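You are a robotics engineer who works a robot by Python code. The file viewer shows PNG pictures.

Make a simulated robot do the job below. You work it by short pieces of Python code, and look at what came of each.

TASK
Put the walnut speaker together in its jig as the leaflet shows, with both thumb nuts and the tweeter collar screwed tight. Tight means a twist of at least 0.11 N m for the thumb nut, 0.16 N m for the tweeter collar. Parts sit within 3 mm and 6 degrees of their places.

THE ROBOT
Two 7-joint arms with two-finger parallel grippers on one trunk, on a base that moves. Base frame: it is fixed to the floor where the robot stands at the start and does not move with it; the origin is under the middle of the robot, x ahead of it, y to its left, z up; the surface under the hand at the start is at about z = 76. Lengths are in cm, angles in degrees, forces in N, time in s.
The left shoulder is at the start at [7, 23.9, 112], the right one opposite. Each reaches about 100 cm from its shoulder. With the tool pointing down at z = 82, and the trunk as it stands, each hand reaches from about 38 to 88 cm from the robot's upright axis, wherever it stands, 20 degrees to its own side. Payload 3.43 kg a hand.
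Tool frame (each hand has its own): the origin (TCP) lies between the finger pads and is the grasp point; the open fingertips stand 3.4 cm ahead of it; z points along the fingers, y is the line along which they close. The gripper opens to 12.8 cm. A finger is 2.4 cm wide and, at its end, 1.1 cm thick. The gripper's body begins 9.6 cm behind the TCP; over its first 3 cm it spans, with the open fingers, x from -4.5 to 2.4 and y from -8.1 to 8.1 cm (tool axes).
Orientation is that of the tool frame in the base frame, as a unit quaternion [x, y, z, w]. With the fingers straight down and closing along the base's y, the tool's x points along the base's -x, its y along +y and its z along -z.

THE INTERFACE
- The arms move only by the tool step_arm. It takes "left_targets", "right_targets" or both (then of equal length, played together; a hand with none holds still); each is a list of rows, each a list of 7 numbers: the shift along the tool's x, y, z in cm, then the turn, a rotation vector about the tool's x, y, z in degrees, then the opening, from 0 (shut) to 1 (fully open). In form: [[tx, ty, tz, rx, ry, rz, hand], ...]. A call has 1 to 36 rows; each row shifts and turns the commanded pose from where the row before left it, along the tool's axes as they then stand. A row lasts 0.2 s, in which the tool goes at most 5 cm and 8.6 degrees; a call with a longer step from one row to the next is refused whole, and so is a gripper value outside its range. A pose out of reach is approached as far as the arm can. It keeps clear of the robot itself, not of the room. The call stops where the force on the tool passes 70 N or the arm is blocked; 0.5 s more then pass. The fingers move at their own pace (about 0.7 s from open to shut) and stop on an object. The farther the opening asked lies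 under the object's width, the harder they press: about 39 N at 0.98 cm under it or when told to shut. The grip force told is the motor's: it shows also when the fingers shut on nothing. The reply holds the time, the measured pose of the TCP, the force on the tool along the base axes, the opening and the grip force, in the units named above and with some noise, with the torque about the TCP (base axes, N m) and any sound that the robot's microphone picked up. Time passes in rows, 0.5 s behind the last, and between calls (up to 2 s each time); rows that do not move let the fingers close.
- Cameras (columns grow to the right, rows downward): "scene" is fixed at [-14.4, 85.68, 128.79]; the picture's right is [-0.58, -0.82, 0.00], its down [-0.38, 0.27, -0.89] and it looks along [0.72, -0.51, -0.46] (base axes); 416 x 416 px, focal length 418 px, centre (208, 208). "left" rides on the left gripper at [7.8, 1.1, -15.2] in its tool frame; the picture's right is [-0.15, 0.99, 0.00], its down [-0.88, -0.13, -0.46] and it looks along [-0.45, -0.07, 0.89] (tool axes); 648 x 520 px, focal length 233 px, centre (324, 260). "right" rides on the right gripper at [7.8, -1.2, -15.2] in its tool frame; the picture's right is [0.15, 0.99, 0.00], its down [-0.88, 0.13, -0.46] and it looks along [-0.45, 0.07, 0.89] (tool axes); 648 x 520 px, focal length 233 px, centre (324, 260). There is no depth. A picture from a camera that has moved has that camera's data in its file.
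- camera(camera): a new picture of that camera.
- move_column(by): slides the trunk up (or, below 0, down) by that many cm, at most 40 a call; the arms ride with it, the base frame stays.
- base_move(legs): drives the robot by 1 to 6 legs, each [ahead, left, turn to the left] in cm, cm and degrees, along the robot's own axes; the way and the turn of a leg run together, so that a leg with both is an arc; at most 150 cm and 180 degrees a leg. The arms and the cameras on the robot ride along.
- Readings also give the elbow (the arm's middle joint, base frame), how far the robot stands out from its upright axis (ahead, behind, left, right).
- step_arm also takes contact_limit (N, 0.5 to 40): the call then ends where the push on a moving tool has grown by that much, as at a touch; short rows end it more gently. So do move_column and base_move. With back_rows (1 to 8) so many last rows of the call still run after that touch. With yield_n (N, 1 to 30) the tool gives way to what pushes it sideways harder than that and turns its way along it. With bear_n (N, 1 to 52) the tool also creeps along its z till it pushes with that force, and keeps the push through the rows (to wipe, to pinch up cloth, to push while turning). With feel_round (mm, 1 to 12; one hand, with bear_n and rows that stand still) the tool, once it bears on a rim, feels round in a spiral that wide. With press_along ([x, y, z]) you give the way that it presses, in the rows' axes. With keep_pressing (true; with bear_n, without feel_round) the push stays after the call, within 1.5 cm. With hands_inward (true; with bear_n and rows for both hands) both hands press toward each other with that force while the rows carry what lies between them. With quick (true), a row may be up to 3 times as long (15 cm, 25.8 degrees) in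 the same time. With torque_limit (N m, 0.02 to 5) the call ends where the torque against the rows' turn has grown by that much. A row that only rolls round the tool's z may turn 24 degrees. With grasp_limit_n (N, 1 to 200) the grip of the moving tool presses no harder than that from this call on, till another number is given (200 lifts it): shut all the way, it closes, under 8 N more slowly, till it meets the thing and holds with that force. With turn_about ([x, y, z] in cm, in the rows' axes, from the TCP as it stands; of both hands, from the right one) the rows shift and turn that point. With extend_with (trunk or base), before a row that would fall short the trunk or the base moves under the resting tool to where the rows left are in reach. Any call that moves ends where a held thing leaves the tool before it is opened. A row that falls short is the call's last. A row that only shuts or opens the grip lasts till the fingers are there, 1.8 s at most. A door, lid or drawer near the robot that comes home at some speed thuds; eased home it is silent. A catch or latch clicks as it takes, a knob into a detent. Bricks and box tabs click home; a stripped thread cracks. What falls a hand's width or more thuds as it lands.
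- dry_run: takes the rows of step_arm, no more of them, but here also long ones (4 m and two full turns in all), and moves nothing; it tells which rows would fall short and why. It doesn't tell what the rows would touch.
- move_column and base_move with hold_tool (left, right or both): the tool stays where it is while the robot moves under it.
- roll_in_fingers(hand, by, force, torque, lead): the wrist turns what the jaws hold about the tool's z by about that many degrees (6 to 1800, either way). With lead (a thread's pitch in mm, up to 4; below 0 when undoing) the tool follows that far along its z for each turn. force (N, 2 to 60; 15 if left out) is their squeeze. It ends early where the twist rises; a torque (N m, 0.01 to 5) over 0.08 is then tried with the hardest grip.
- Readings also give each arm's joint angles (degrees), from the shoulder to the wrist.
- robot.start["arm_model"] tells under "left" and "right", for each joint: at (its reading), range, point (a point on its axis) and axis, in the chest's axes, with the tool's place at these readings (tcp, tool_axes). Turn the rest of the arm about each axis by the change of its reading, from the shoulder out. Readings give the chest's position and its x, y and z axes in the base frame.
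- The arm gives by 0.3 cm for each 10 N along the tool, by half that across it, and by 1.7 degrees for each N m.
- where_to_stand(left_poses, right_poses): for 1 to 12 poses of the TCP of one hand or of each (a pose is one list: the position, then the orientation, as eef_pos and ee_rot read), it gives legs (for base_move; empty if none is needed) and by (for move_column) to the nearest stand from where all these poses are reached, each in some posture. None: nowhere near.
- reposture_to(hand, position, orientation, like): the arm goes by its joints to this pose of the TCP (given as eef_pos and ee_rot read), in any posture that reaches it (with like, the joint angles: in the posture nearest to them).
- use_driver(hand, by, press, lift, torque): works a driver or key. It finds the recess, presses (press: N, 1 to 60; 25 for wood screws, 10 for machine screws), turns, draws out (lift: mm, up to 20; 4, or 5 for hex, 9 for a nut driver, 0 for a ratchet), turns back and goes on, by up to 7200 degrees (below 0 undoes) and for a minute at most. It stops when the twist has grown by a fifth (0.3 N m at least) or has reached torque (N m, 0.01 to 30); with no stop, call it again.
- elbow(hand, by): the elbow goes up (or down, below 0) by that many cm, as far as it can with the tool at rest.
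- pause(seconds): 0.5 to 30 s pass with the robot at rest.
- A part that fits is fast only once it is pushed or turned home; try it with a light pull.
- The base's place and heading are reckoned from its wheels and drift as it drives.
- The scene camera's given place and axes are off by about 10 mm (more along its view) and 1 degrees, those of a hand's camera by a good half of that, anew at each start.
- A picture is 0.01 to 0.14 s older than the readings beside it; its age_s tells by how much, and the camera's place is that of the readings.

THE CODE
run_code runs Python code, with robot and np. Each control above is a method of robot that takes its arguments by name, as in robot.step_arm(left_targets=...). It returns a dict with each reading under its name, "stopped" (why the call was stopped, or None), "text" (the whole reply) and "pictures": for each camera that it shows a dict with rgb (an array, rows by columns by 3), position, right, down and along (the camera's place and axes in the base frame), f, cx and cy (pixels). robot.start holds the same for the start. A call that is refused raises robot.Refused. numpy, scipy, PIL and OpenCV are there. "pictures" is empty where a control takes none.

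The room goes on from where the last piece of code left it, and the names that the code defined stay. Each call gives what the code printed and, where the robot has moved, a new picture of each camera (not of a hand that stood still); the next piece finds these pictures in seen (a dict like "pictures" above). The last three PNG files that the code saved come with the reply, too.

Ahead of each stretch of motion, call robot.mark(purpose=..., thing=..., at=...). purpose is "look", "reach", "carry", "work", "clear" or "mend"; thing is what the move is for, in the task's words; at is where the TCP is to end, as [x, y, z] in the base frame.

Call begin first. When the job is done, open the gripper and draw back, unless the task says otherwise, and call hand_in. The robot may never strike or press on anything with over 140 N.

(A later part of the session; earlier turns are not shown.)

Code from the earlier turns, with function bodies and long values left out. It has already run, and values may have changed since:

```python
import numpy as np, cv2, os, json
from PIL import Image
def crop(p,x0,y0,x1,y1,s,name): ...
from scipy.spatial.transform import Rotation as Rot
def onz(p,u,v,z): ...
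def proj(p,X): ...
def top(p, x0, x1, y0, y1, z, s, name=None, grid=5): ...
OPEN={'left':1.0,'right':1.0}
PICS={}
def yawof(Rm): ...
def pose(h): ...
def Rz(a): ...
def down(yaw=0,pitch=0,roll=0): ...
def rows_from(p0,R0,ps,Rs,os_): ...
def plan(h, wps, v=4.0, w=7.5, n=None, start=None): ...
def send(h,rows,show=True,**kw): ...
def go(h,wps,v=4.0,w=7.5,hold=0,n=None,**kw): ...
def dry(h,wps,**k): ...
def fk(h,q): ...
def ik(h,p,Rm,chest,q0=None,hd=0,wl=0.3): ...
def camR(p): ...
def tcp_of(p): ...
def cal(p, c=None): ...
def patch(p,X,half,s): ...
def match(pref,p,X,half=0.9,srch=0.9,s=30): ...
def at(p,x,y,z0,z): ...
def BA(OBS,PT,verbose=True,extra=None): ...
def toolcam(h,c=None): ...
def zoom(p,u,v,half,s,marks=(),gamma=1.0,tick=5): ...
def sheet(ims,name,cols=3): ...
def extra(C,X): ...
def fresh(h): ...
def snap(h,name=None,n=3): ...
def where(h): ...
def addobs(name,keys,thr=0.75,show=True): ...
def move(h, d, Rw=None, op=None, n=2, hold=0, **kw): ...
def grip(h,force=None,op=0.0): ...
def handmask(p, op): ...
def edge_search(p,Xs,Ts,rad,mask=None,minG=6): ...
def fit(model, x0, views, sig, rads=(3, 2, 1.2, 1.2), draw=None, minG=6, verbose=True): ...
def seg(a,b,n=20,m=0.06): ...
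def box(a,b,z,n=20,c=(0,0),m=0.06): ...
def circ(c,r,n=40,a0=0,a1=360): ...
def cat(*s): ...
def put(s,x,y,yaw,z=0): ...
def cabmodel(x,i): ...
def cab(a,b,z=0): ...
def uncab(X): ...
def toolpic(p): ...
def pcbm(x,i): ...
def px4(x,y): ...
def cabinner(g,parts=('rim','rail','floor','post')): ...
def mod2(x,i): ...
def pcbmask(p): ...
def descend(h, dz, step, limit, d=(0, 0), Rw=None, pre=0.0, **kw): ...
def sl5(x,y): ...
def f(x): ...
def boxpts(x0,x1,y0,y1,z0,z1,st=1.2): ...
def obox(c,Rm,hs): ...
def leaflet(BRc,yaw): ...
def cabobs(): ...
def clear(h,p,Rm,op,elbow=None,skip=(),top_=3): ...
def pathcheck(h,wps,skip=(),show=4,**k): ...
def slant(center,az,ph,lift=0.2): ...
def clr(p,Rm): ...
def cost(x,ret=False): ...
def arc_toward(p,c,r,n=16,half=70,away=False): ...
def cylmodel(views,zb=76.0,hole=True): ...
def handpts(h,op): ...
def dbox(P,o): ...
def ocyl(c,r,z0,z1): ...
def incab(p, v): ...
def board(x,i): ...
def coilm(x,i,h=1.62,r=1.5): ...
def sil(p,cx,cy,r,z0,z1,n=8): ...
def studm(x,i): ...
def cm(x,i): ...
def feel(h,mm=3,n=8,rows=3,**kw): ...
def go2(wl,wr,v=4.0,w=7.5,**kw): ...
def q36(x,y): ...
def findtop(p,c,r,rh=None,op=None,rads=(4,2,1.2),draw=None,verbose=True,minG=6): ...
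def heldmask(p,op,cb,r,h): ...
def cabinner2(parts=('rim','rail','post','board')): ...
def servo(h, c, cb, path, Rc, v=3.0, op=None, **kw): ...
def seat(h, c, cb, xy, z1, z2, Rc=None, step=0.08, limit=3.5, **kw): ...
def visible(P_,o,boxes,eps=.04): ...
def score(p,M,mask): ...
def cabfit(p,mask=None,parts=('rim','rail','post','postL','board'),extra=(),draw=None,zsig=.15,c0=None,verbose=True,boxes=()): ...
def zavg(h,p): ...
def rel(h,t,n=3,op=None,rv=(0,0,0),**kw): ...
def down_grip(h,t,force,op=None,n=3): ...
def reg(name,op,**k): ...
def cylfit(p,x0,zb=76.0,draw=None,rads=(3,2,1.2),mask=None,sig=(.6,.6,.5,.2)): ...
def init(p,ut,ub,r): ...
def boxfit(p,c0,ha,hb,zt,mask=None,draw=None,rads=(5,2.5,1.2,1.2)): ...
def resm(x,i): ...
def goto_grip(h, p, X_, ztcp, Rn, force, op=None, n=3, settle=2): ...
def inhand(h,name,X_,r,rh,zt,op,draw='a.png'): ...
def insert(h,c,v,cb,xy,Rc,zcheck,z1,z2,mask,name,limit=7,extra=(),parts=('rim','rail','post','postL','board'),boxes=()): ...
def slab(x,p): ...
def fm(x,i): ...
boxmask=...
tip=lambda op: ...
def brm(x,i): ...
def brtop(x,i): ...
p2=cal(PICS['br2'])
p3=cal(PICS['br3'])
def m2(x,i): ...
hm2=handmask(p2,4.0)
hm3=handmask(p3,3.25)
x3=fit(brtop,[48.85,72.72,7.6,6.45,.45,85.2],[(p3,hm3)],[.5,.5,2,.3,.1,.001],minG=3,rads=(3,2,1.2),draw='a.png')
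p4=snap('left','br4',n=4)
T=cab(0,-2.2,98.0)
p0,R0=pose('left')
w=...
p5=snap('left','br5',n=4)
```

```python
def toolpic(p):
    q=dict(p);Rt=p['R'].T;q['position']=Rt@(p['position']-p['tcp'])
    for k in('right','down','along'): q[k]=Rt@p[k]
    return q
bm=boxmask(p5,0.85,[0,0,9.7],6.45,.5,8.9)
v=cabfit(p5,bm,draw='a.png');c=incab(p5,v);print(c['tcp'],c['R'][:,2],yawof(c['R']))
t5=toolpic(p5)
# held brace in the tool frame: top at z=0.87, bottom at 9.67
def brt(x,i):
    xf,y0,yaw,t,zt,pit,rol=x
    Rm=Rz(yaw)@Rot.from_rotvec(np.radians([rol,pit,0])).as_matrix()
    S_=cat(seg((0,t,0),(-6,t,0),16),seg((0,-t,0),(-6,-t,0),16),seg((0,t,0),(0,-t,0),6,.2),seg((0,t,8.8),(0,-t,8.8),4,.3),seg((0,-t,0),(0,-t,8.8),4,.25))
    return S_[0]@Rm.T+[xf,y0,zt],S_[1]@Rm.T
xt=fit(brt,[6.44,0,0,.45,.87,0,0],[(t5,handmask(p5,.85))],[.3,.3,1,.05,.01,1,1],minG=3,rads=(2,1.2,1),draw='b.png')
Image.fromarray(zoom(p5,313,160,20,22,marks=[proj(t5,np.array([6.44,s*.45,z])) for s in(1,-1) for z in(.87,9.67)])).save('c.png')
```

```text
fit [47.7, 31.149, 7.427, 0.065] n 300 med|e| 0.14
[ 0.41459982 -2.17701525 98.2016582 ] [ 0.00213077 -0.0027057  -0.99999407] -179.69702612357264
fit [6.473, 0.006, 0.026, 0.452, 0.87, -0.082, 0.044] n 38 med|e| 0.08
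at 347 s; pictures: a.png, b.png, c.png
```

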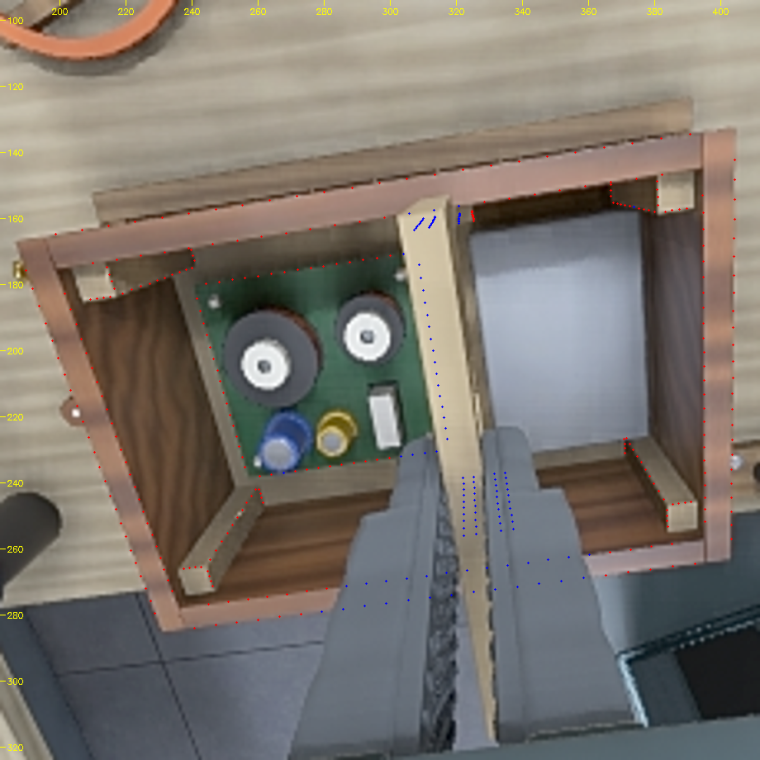

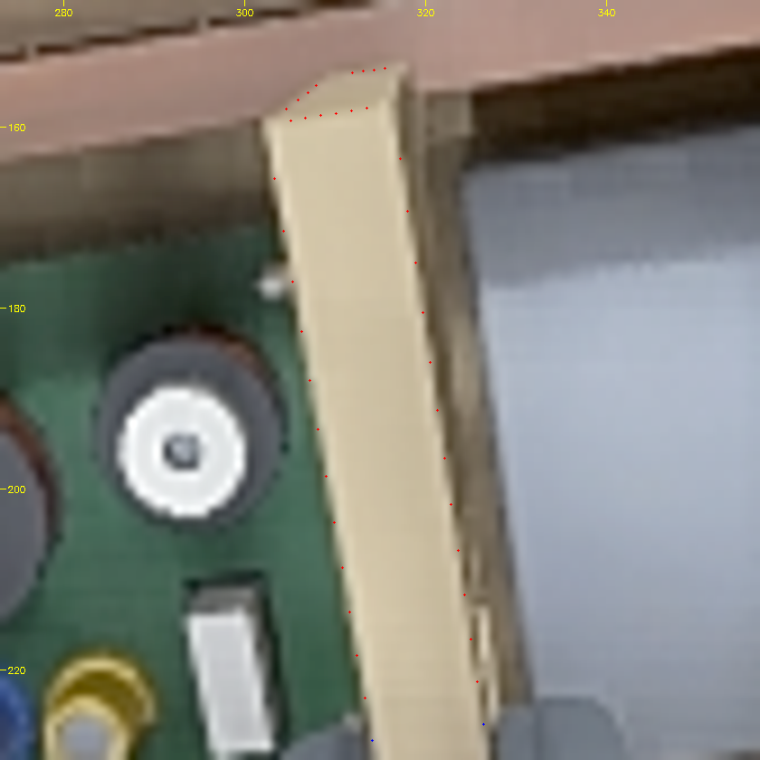

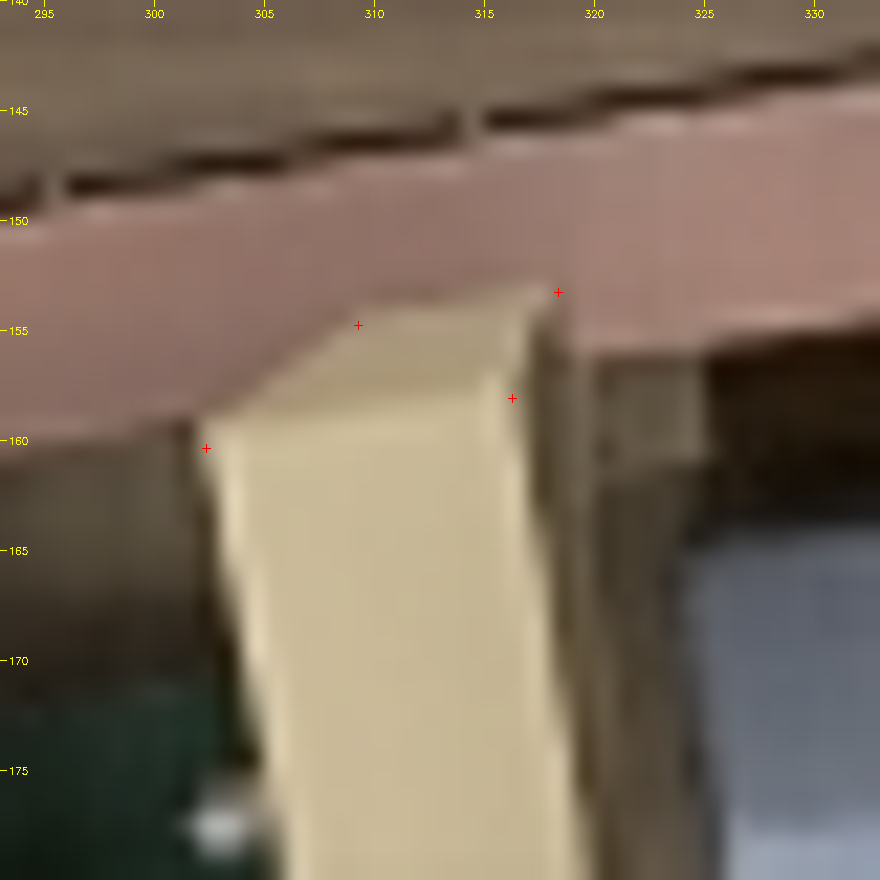

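```python
cb=np.array([0.025,0.0,9.67]);Rc=down(180)
servo('left',c,cb,[(0,-2.2,87.35)],Rc,v=1.2)
p6=snap('left','br6',n=4);v=cabfit(p6,bm,c0=v,draw='a.png');c=incab(p6,v);print('bottom',(c['tcp']+c['R']@cb).round(3),c['R'][:,2].round(4),yawof(c['R']))
Image.fromarray(zoom(p6,313,160,20,22)).save('c.png')
```

```text
t 348.5 stopped: None
  left [48.14, 29.07, 97.09] yaw -172.8 z [ 0.    -0.002 -1.   ] F [0.2, -0.2, -0.4] T [-0.01, -0.03, -0.01] open 0.82 grip 27.4 q [109.8, 32.7, -101.0, 117.6, -75.4, 82.2, 67.5]
fit [47.53, 31.264, 7.494, -0.027] n 300 med|e| 0.15
bottom [ 3.0000e-03 -2.1750e+00  8.7303e+01] [-2.0e-04 -1.1e-03 -1.0e+00] 179.79081047689334
at 348 s; pictures: scene, left, a.png, c.png
```

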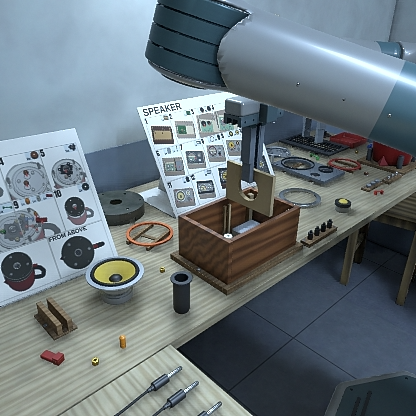

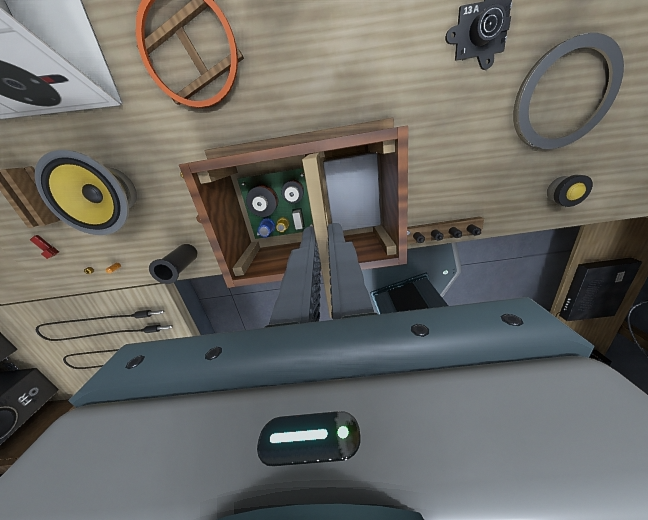

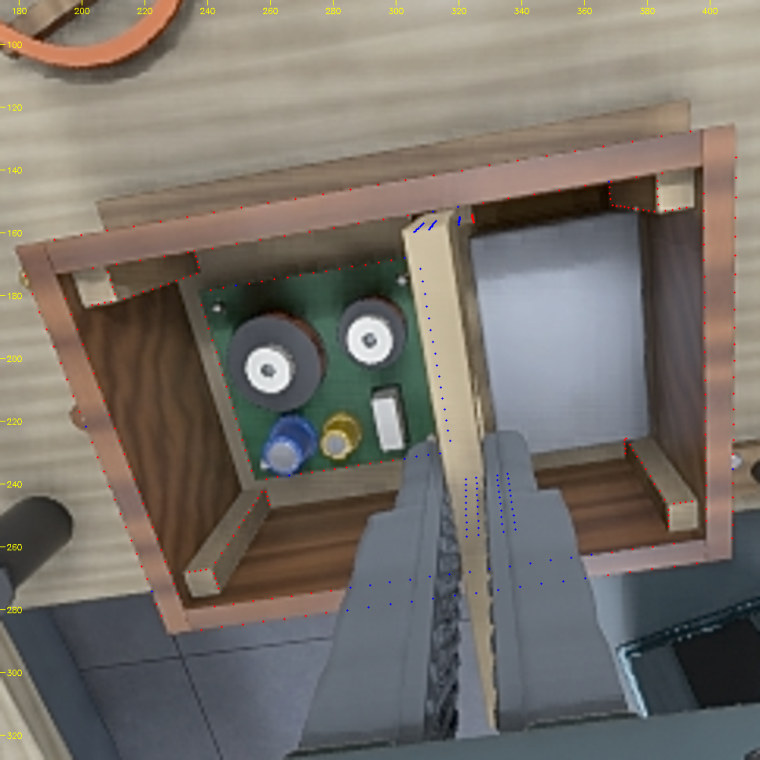

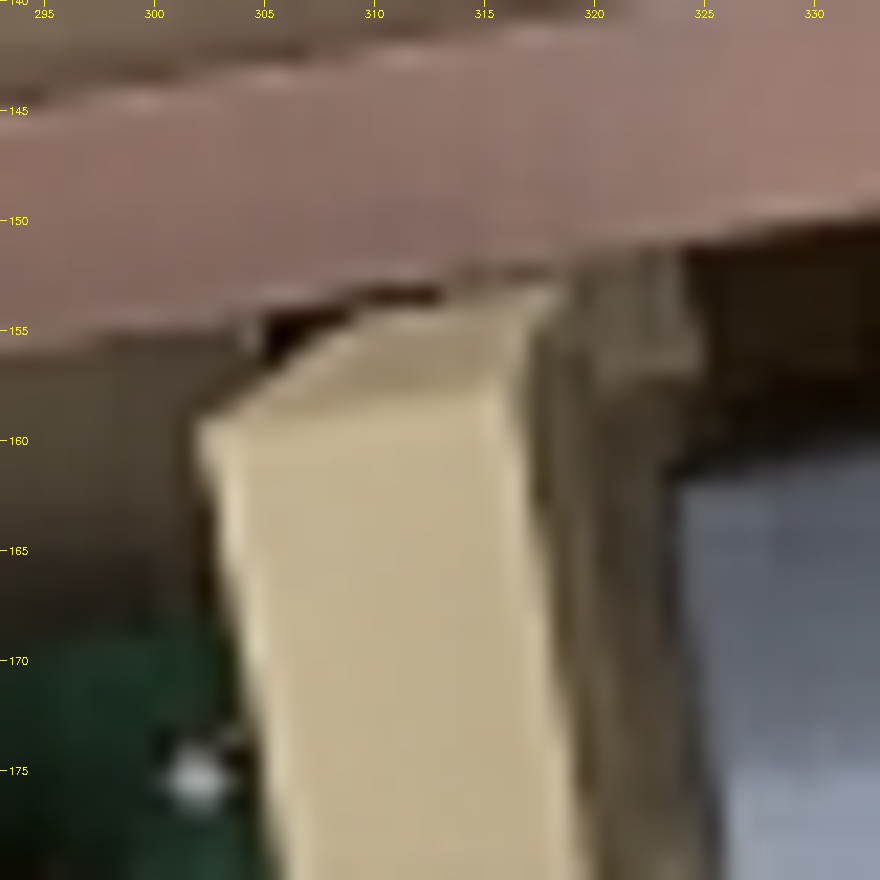

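```python
r=seat('left',c,cb,(0,-2.2),87.1,84.4,Rc=Rc,step=.2,limit=4)
p7=snap('left','br7',n=4);v=cabfit(p7,bm,c0=v,draw='a.png');c=incab(p7,v);print('bottom',(c['tcp']+c['R']@cb).round(3),c['R'][:,2].round(4),yawof(c['R']))
Image.fromarray(zoom(p7,313,160,20,22)).save('c.png')
```

```text
t 352.2 stopped: None
  left [48.0, 29.07, 94.2] yaw -172.8 z [ 0.    -0.004 -1.   ] F [-0.4, 1.1, -0.7] T [-0.04, 0.07, 0.04] open 0.82 grip 28.0 q [107.2, 32.6, -102.4, 118.3, -78.7, 80.5, 68.4]
fit [47.697, 31.223, 7.488, -0.056] n 302 med|e| 0.16
bottom [ 6.0000e-02 -2.1920e+00  8.4432e+01] [ 0.0023 -0.0015 -1.    ] 179.7838408763905
at 352 s; pictures: scene, left, a.png, c.png
```

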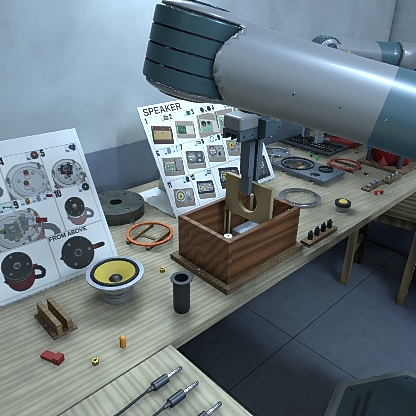

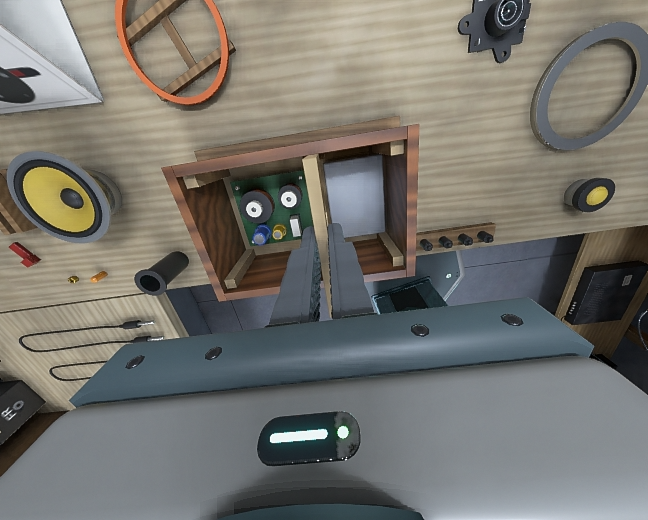

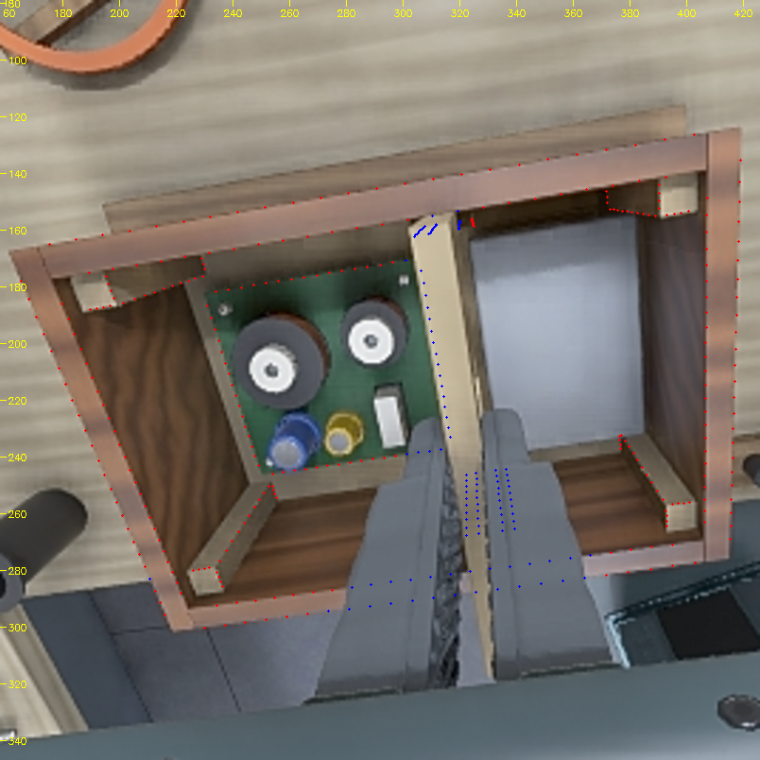

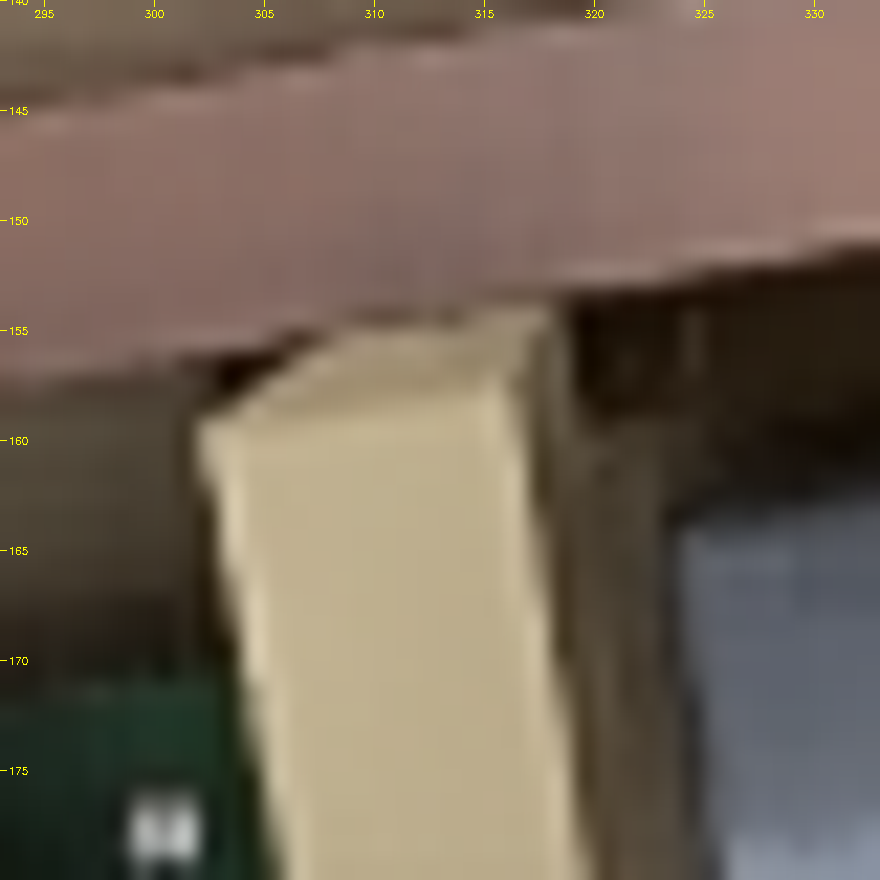

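```python
r=seat('left',c,cb,(0,-2.2),77.4,76.4,Rc=Rc,step=.12,limit=6)
p8=snap('left','br8',n=4);v=cabfit(p8,bm,c0=v,draw='a.png');c=incab(p8,v);print('bottom',(c['tcp']+c['R']@cb).round(3),c['R'][:,2].round(4),yawof(c['R']))
t8=toolpic(p8);xt8=fit(lambda x,i:tuple(a[:38] for a in brt(x,i)),xt,[(t8,handmask(p8,.85))],[.3,.3,1,.001,.3,.01,.01],minG=3,rads=(2,1.2,1))
```

```text
t 357.4 stopped: stopped in row 24 (left hand): the force on the tool changed by as much as was asked; the commanded pose now lies on the row's line, as far along as the tool got
  left [47.99, 29.17, 86.63] yaw -172.3 z [-0.002 -0.    -1.   ] F [-0.1, -0.2, -0.9] T [0.03, -0.04, -0.03] open 0.82 grip 27.8 q [101.0, 31.8, -106.7, 118.9, -87.1, 76.0, 71.0]
fit [47.578, 31.25, 7.475, 0.008] n 270 med|e| 0.21
bottom [-8.0000e-03 -2.1960e+00  7.6905e+01] [-2.1e-03  5.0e-04 -1.0e+00] -179.7656013488828
fit [6.488, 0.019, 0.136, 0.452, 0.815, -0.082, 0.044] n 30 med|e| 0.10
at 357 s; pictures: scene, left, a.png
```

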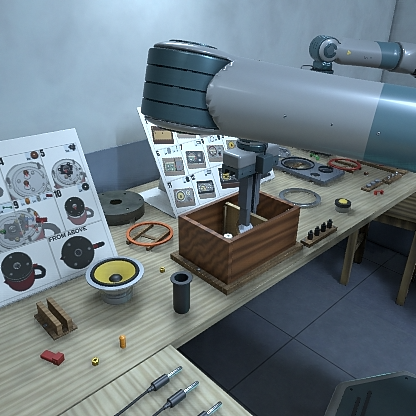

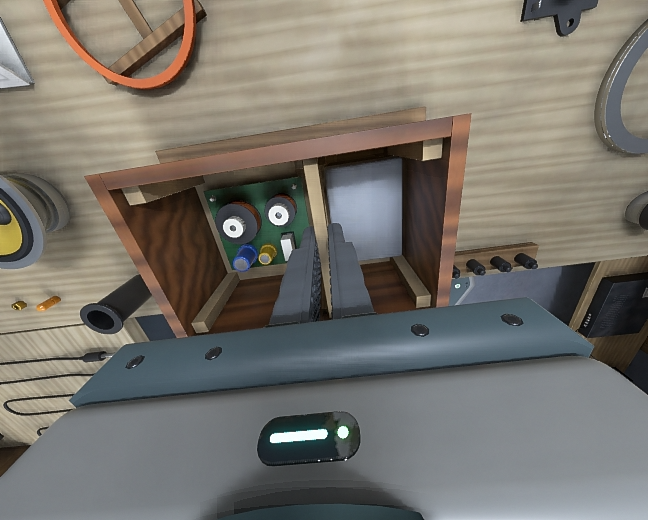

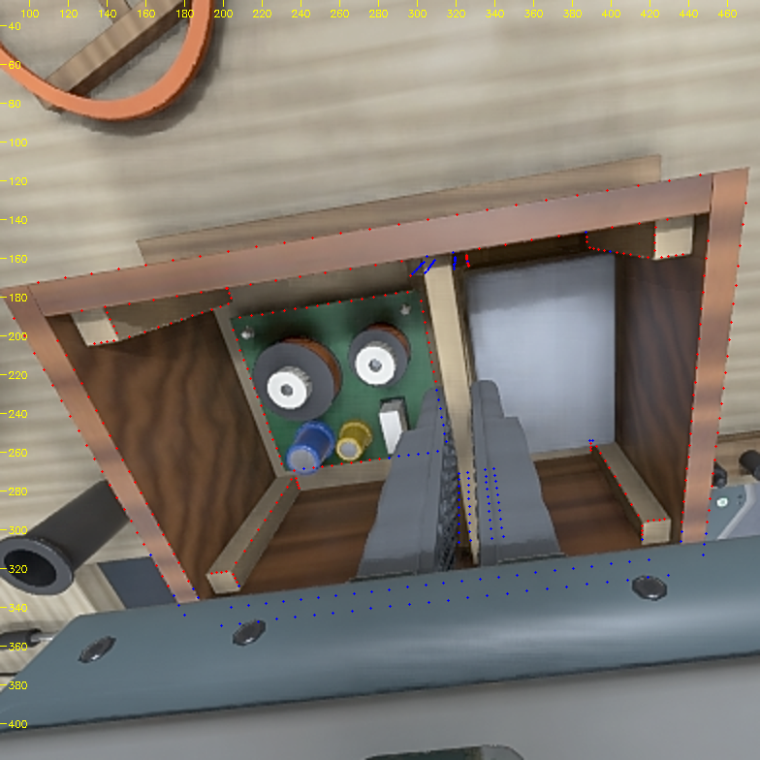

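```python
VV={}
for n in('br5','br6','br7','br8'):
    p=cal(PICS[n]);vv=cabfit(p,bm,c0=v,verbose=False);VV[n]=incab(p,vv)
po=uncab([39.2,52.3,83.1]);print(po,uncab([49.3,60.2,82]))
for n in VV: print(n,proj(VV[n],po).round(1))
def portm(x,i):
    p=list(VV.values())[i];a,b,zt,rf,ri,rt=x
    return cat(circ((a,b,zt),rf,30),circ((a,b,zt),ri,20),sil(p,a,b,rt,76.5,80.5),arc_toward(p,np.array([a,b,76.]),rt,8,50))
X0=onz(VV['br5'],169,266,83.1);print(X0)
xp=fit(portm,[X0[0],X0[1],83.1,2,1.3,1.5],[(p,handmask(p,.85)) for p in VV.values()],[.5,.5,.5,.2,.2,.2],draw='a.png',minG=4,rads=(4,3,2,1.2))
crop(VV['br5'],20,130,230,290,5,'b.png')
```

```text
[-5.79803928 21.98738821 83.1       ] [ 5.24102191 28.51112396 82.        ]
br5 [167.6 270.9]
br6 [162.6 273.3]
br7 [149.2 284.6]
br8 [ 99.4 321.8]
[-5.04283829 21.42766743 83.1       ]
fit [-5.345, 21.758, 82.899, 1.699, 1.698, 1.279] n 200 med|e| 0.22
at 357 s; pictures: a.png, b.png
```

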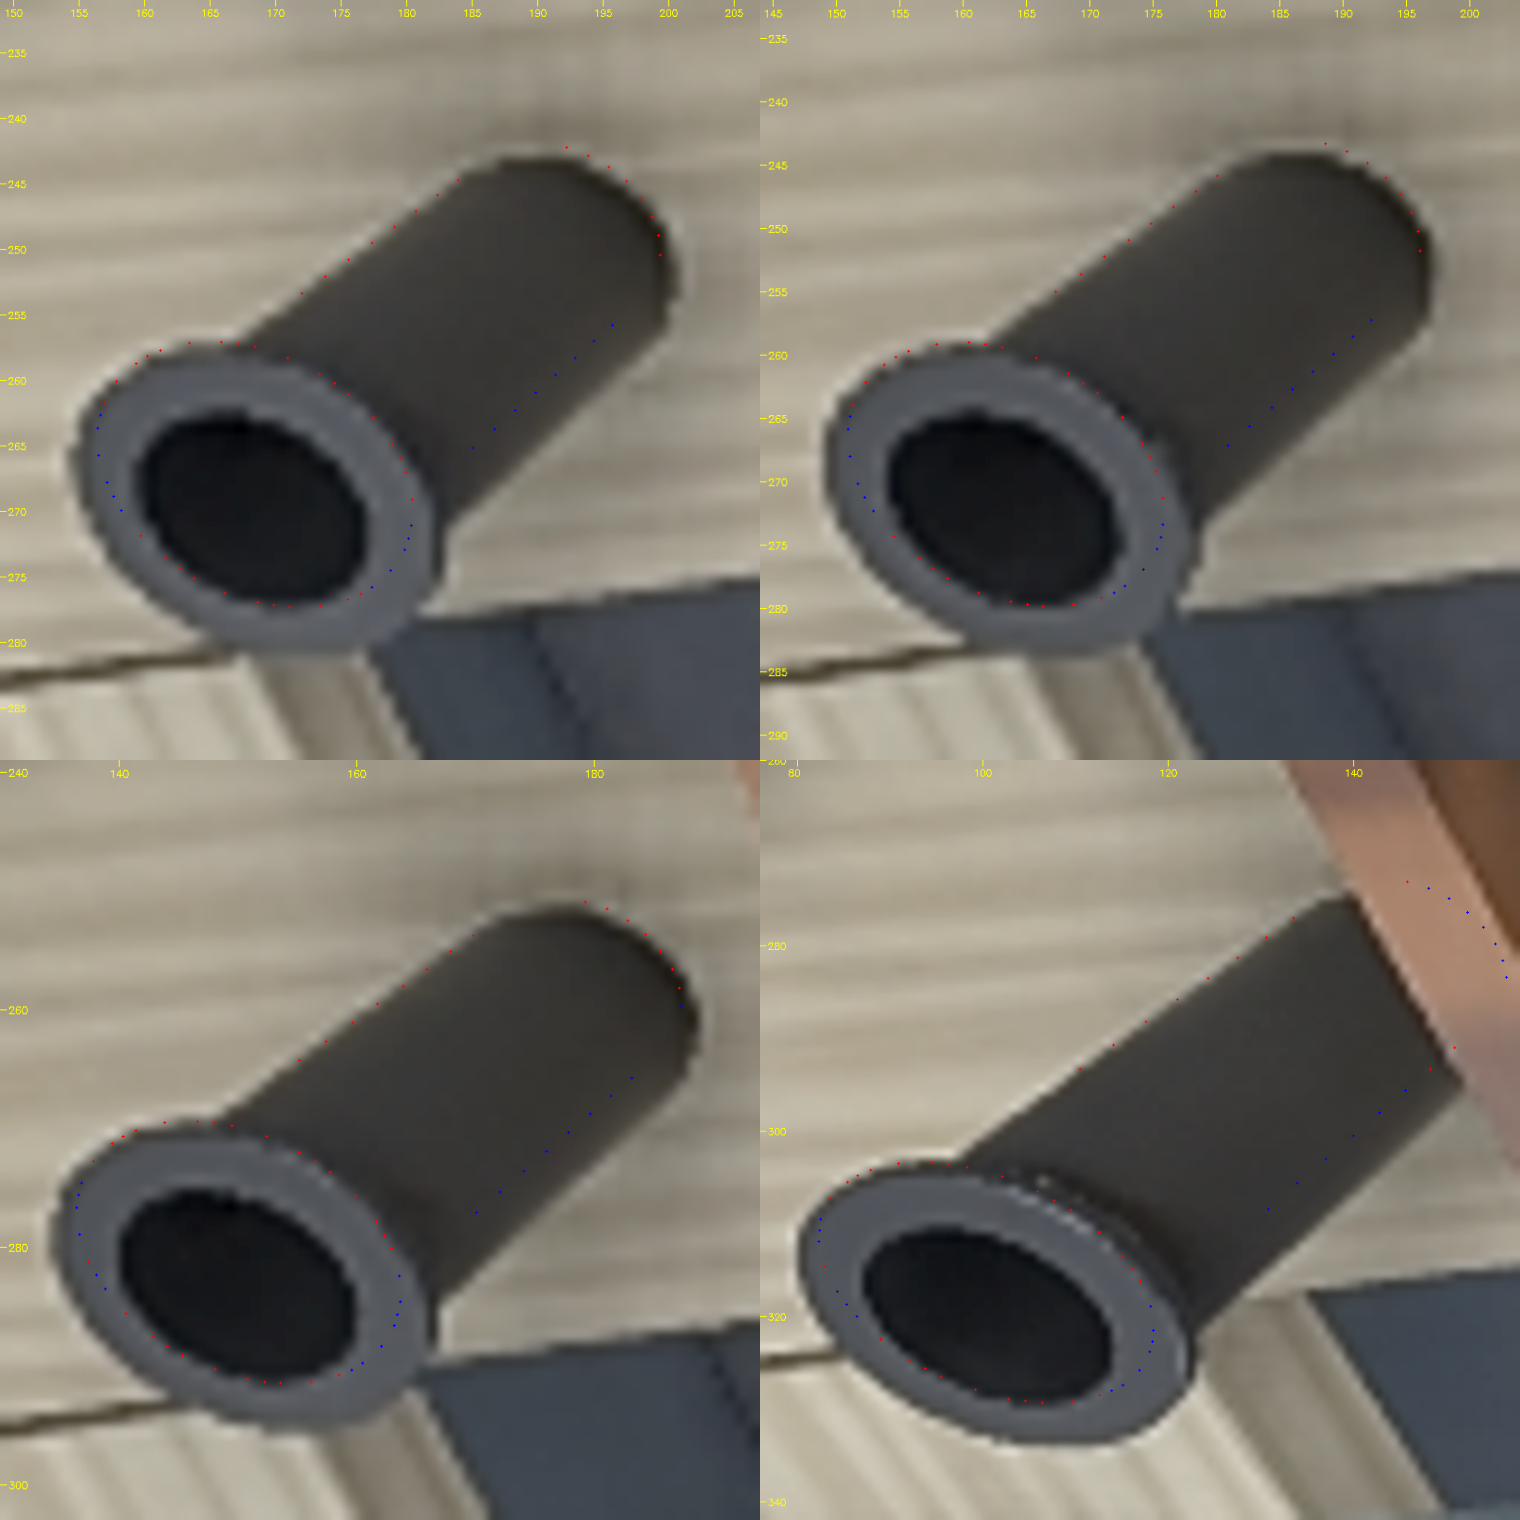

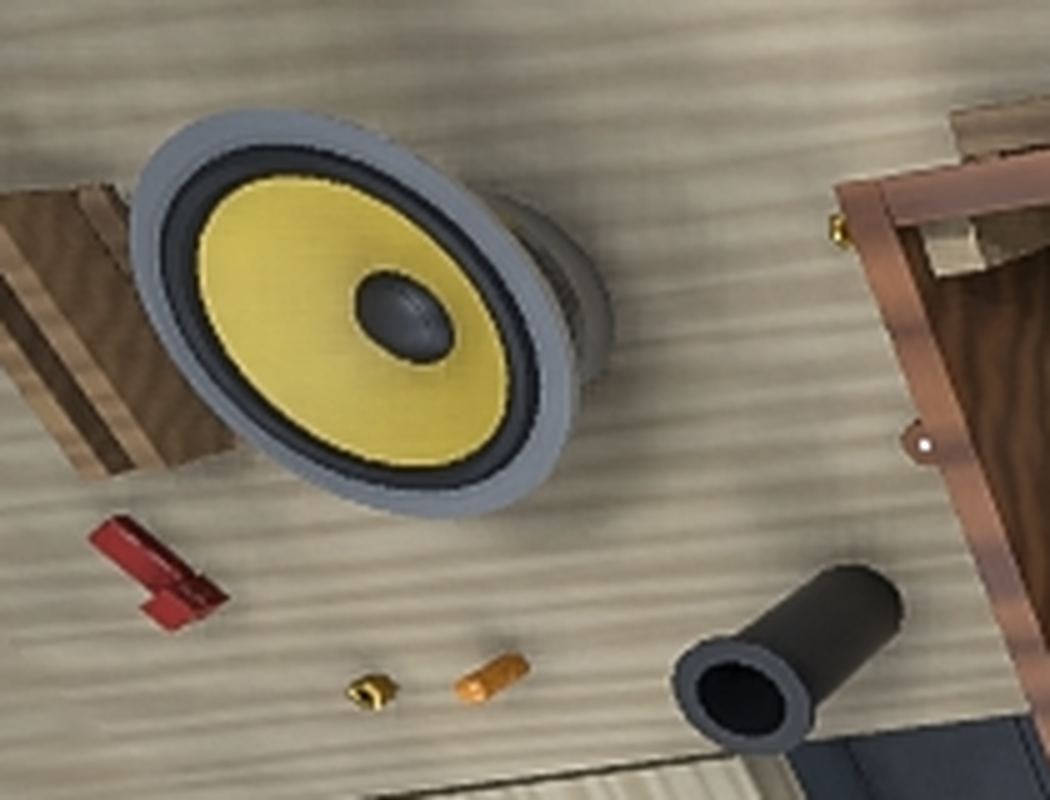

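```python
X0=onz(VV['br5'],168.3,269.7,83.0);print(X0)
xp=fit(portm,[X0[0],X0[1],83.0,2,1.25,1.5],[(p,handmask(p,.85)) for p in VV.values()],[.5,.5,.5,.2,.2,.2],draw='a.png',minG=4,rads=(2,1.5,1.2))
print(cab(*xp[:3]))
VW=[VV['br5'],VV['br6'],VV['br7']]
def woofm(x,i):
    p=VW[i];a,b,zt,rf,rm=x
    return cat(circ((a,b,zt),rf,60),arc_toward(p,np.array([a,b,76.]),rm,10,40))
X0=onz(VV['br5'],90,192,81.5);print(X0)
xw=fit(woofm,[X0[0],X0[1],81.5,5.25,3],[(p,None) for p in VW],[.5,.5,.8,.3,.5],draw='b.png',minG=4,rads=(5,3,2,1.2));print(cab(*xw[:3]))
S=snap('scene',n=4);Image.fromarray(zoom(S,140,285,60,9,tick=10)).save('c.png')
```

```text
[-5.65676128 21.87737427 83.        ]
fit [-5.718, 21.917, 82.936, 1.99, 1.262, 1.55] n 283 med|e| 0.14
[39.28875489 52.24016448 82.9362168 ]
[ 6.33725681 28.24352713 81.5       ]
fit [6.262, 29.131, 80.777, 5.069, 3.799] n 148 med|e| 0.32
[50.23189549 60.94674963 80.77705279]
at 357 s; pictures: a.png, b.png, c.png
```

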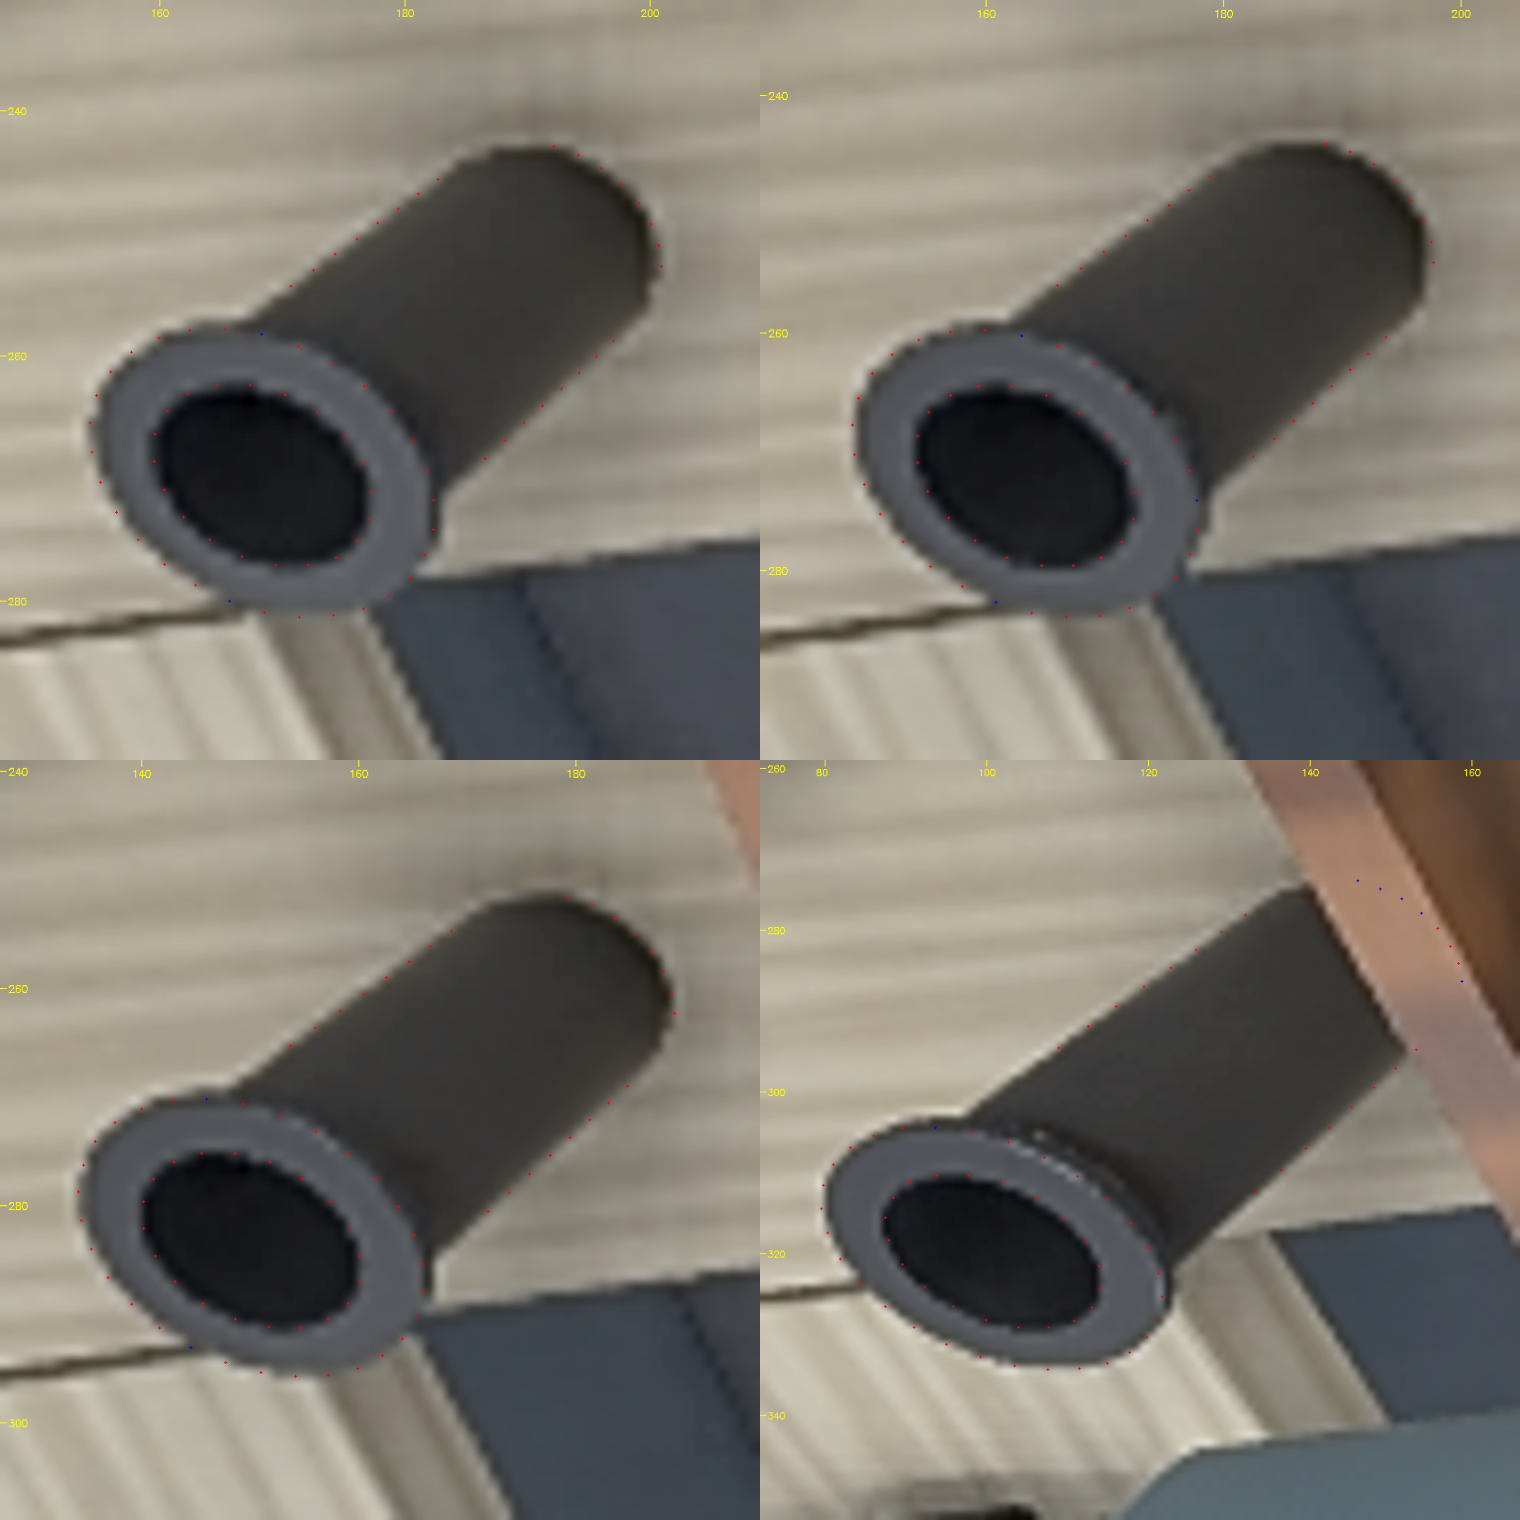

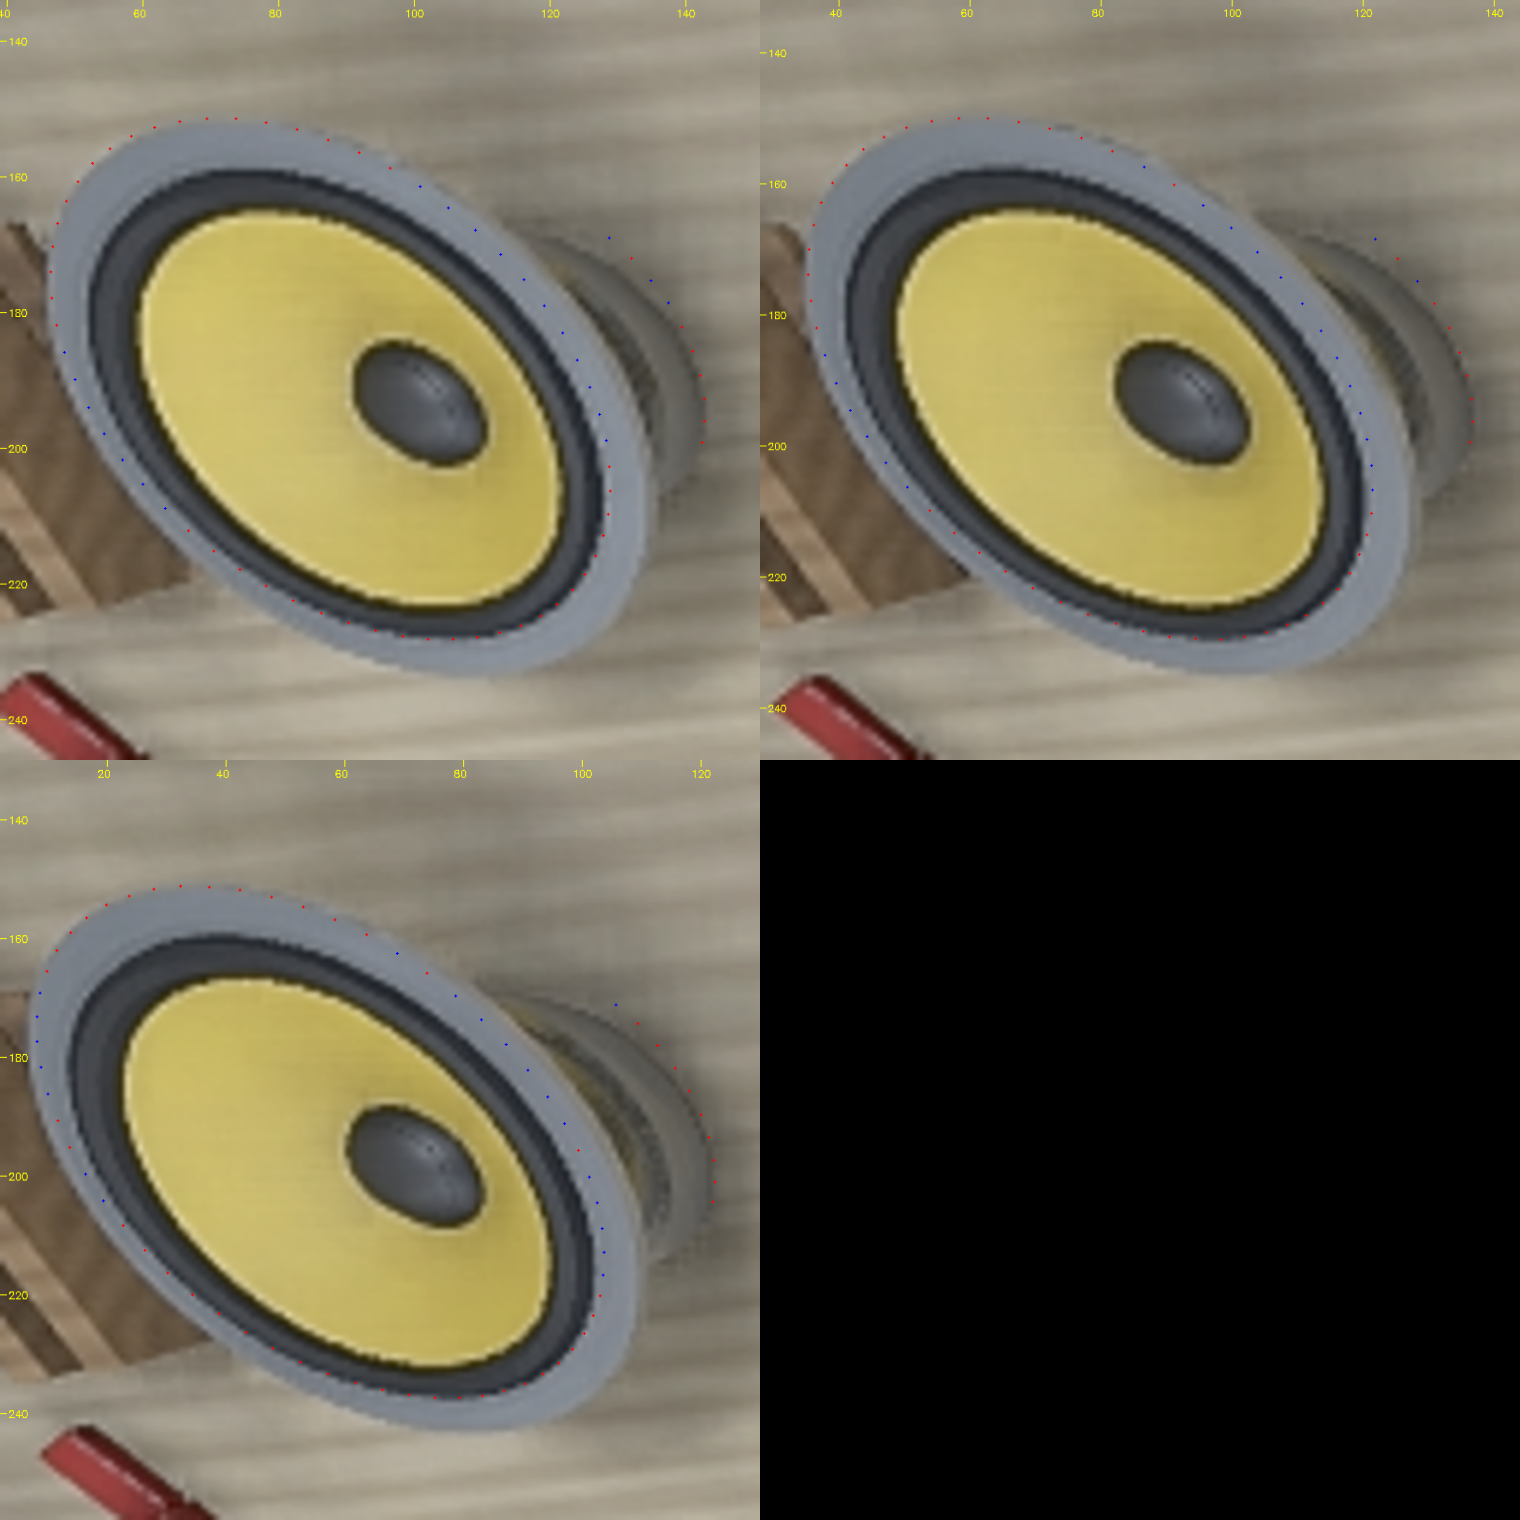

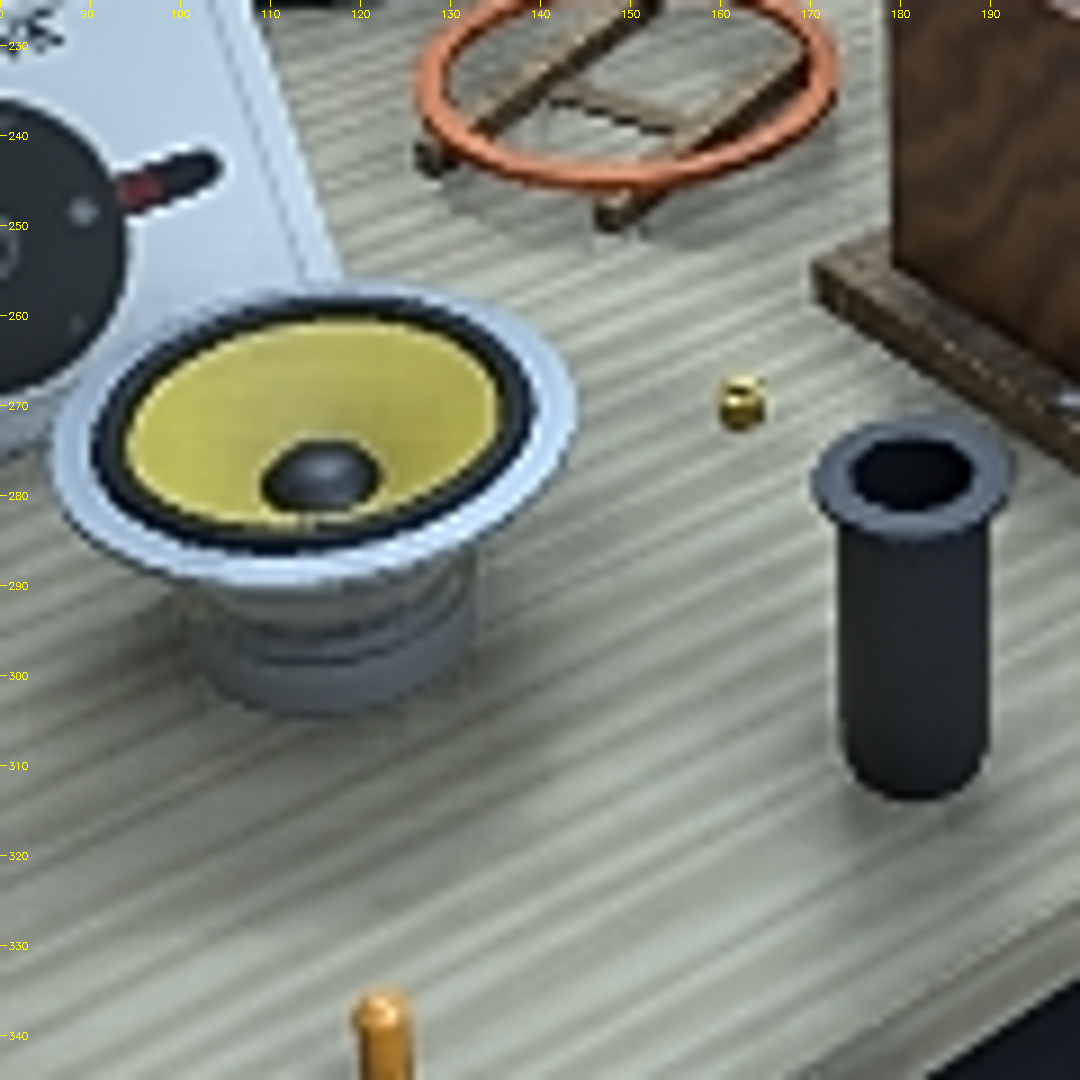

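```python
robot.mark(purpose='clear',thing='brace',at=[39.3,52.2,92.0])
p0,R0=pose('left')
rows=[[0,0,0,0,0,0,2.2/12.8]]*2
OPEN['left']=2.2/12.8
w=[(p0+[0,0,4.5],R0,2.6),(p0+[-1.5,4,8],R0,None),([41.5,45,94.2],down(187.5),5),([39.3,52.2,92.0],down(187.5),6.0)]
pathcheck('left',w,skip=('brace',))
rw,_,_=plan('left',w,v=4)
r=send('left',rows+rw)
pL=snap('left','po0',n=4)
p=cal(PICS['ba0'])
top(p,58,86,-31,-9,77.7,44,'a.png',grid=1)
Image.fromarray(zoom(p,335,215,95,6,tick=10)).save('b.png')
```

```text
9 rows; ik 0 [ 103.   64. -100.  117.  -84.   89.   38.] every row is in reach
    ((4.1, 'fing', 'cL'), 5, [42.0, 44.0, 94.0])
    ((4.1, 'fing', 'cL'), 6, [40.0, 48.0, 94.0])
    ((4.2, 'fing', 'cL'), 4, [43.0, 40.0, 94.0])
    ((5.1, 'fing', 'cN'), 0, [48.0, 29.0, 88.0])
t 360.8 stopped: None
  left [39.4, 52.14, 92.07] yaw -172.4 z [-0.002 -0.002 -1.   ] F [0.1, 0.0, 0.1] T [-0.02, -0.02, -0.02] open 6.02 grip 0.1 q [106.3, 63.6, -105.2, 117.5, -83.8, 86.1, 38.2]
at 361 s; pictures: scene, left, a.png, b.png
```

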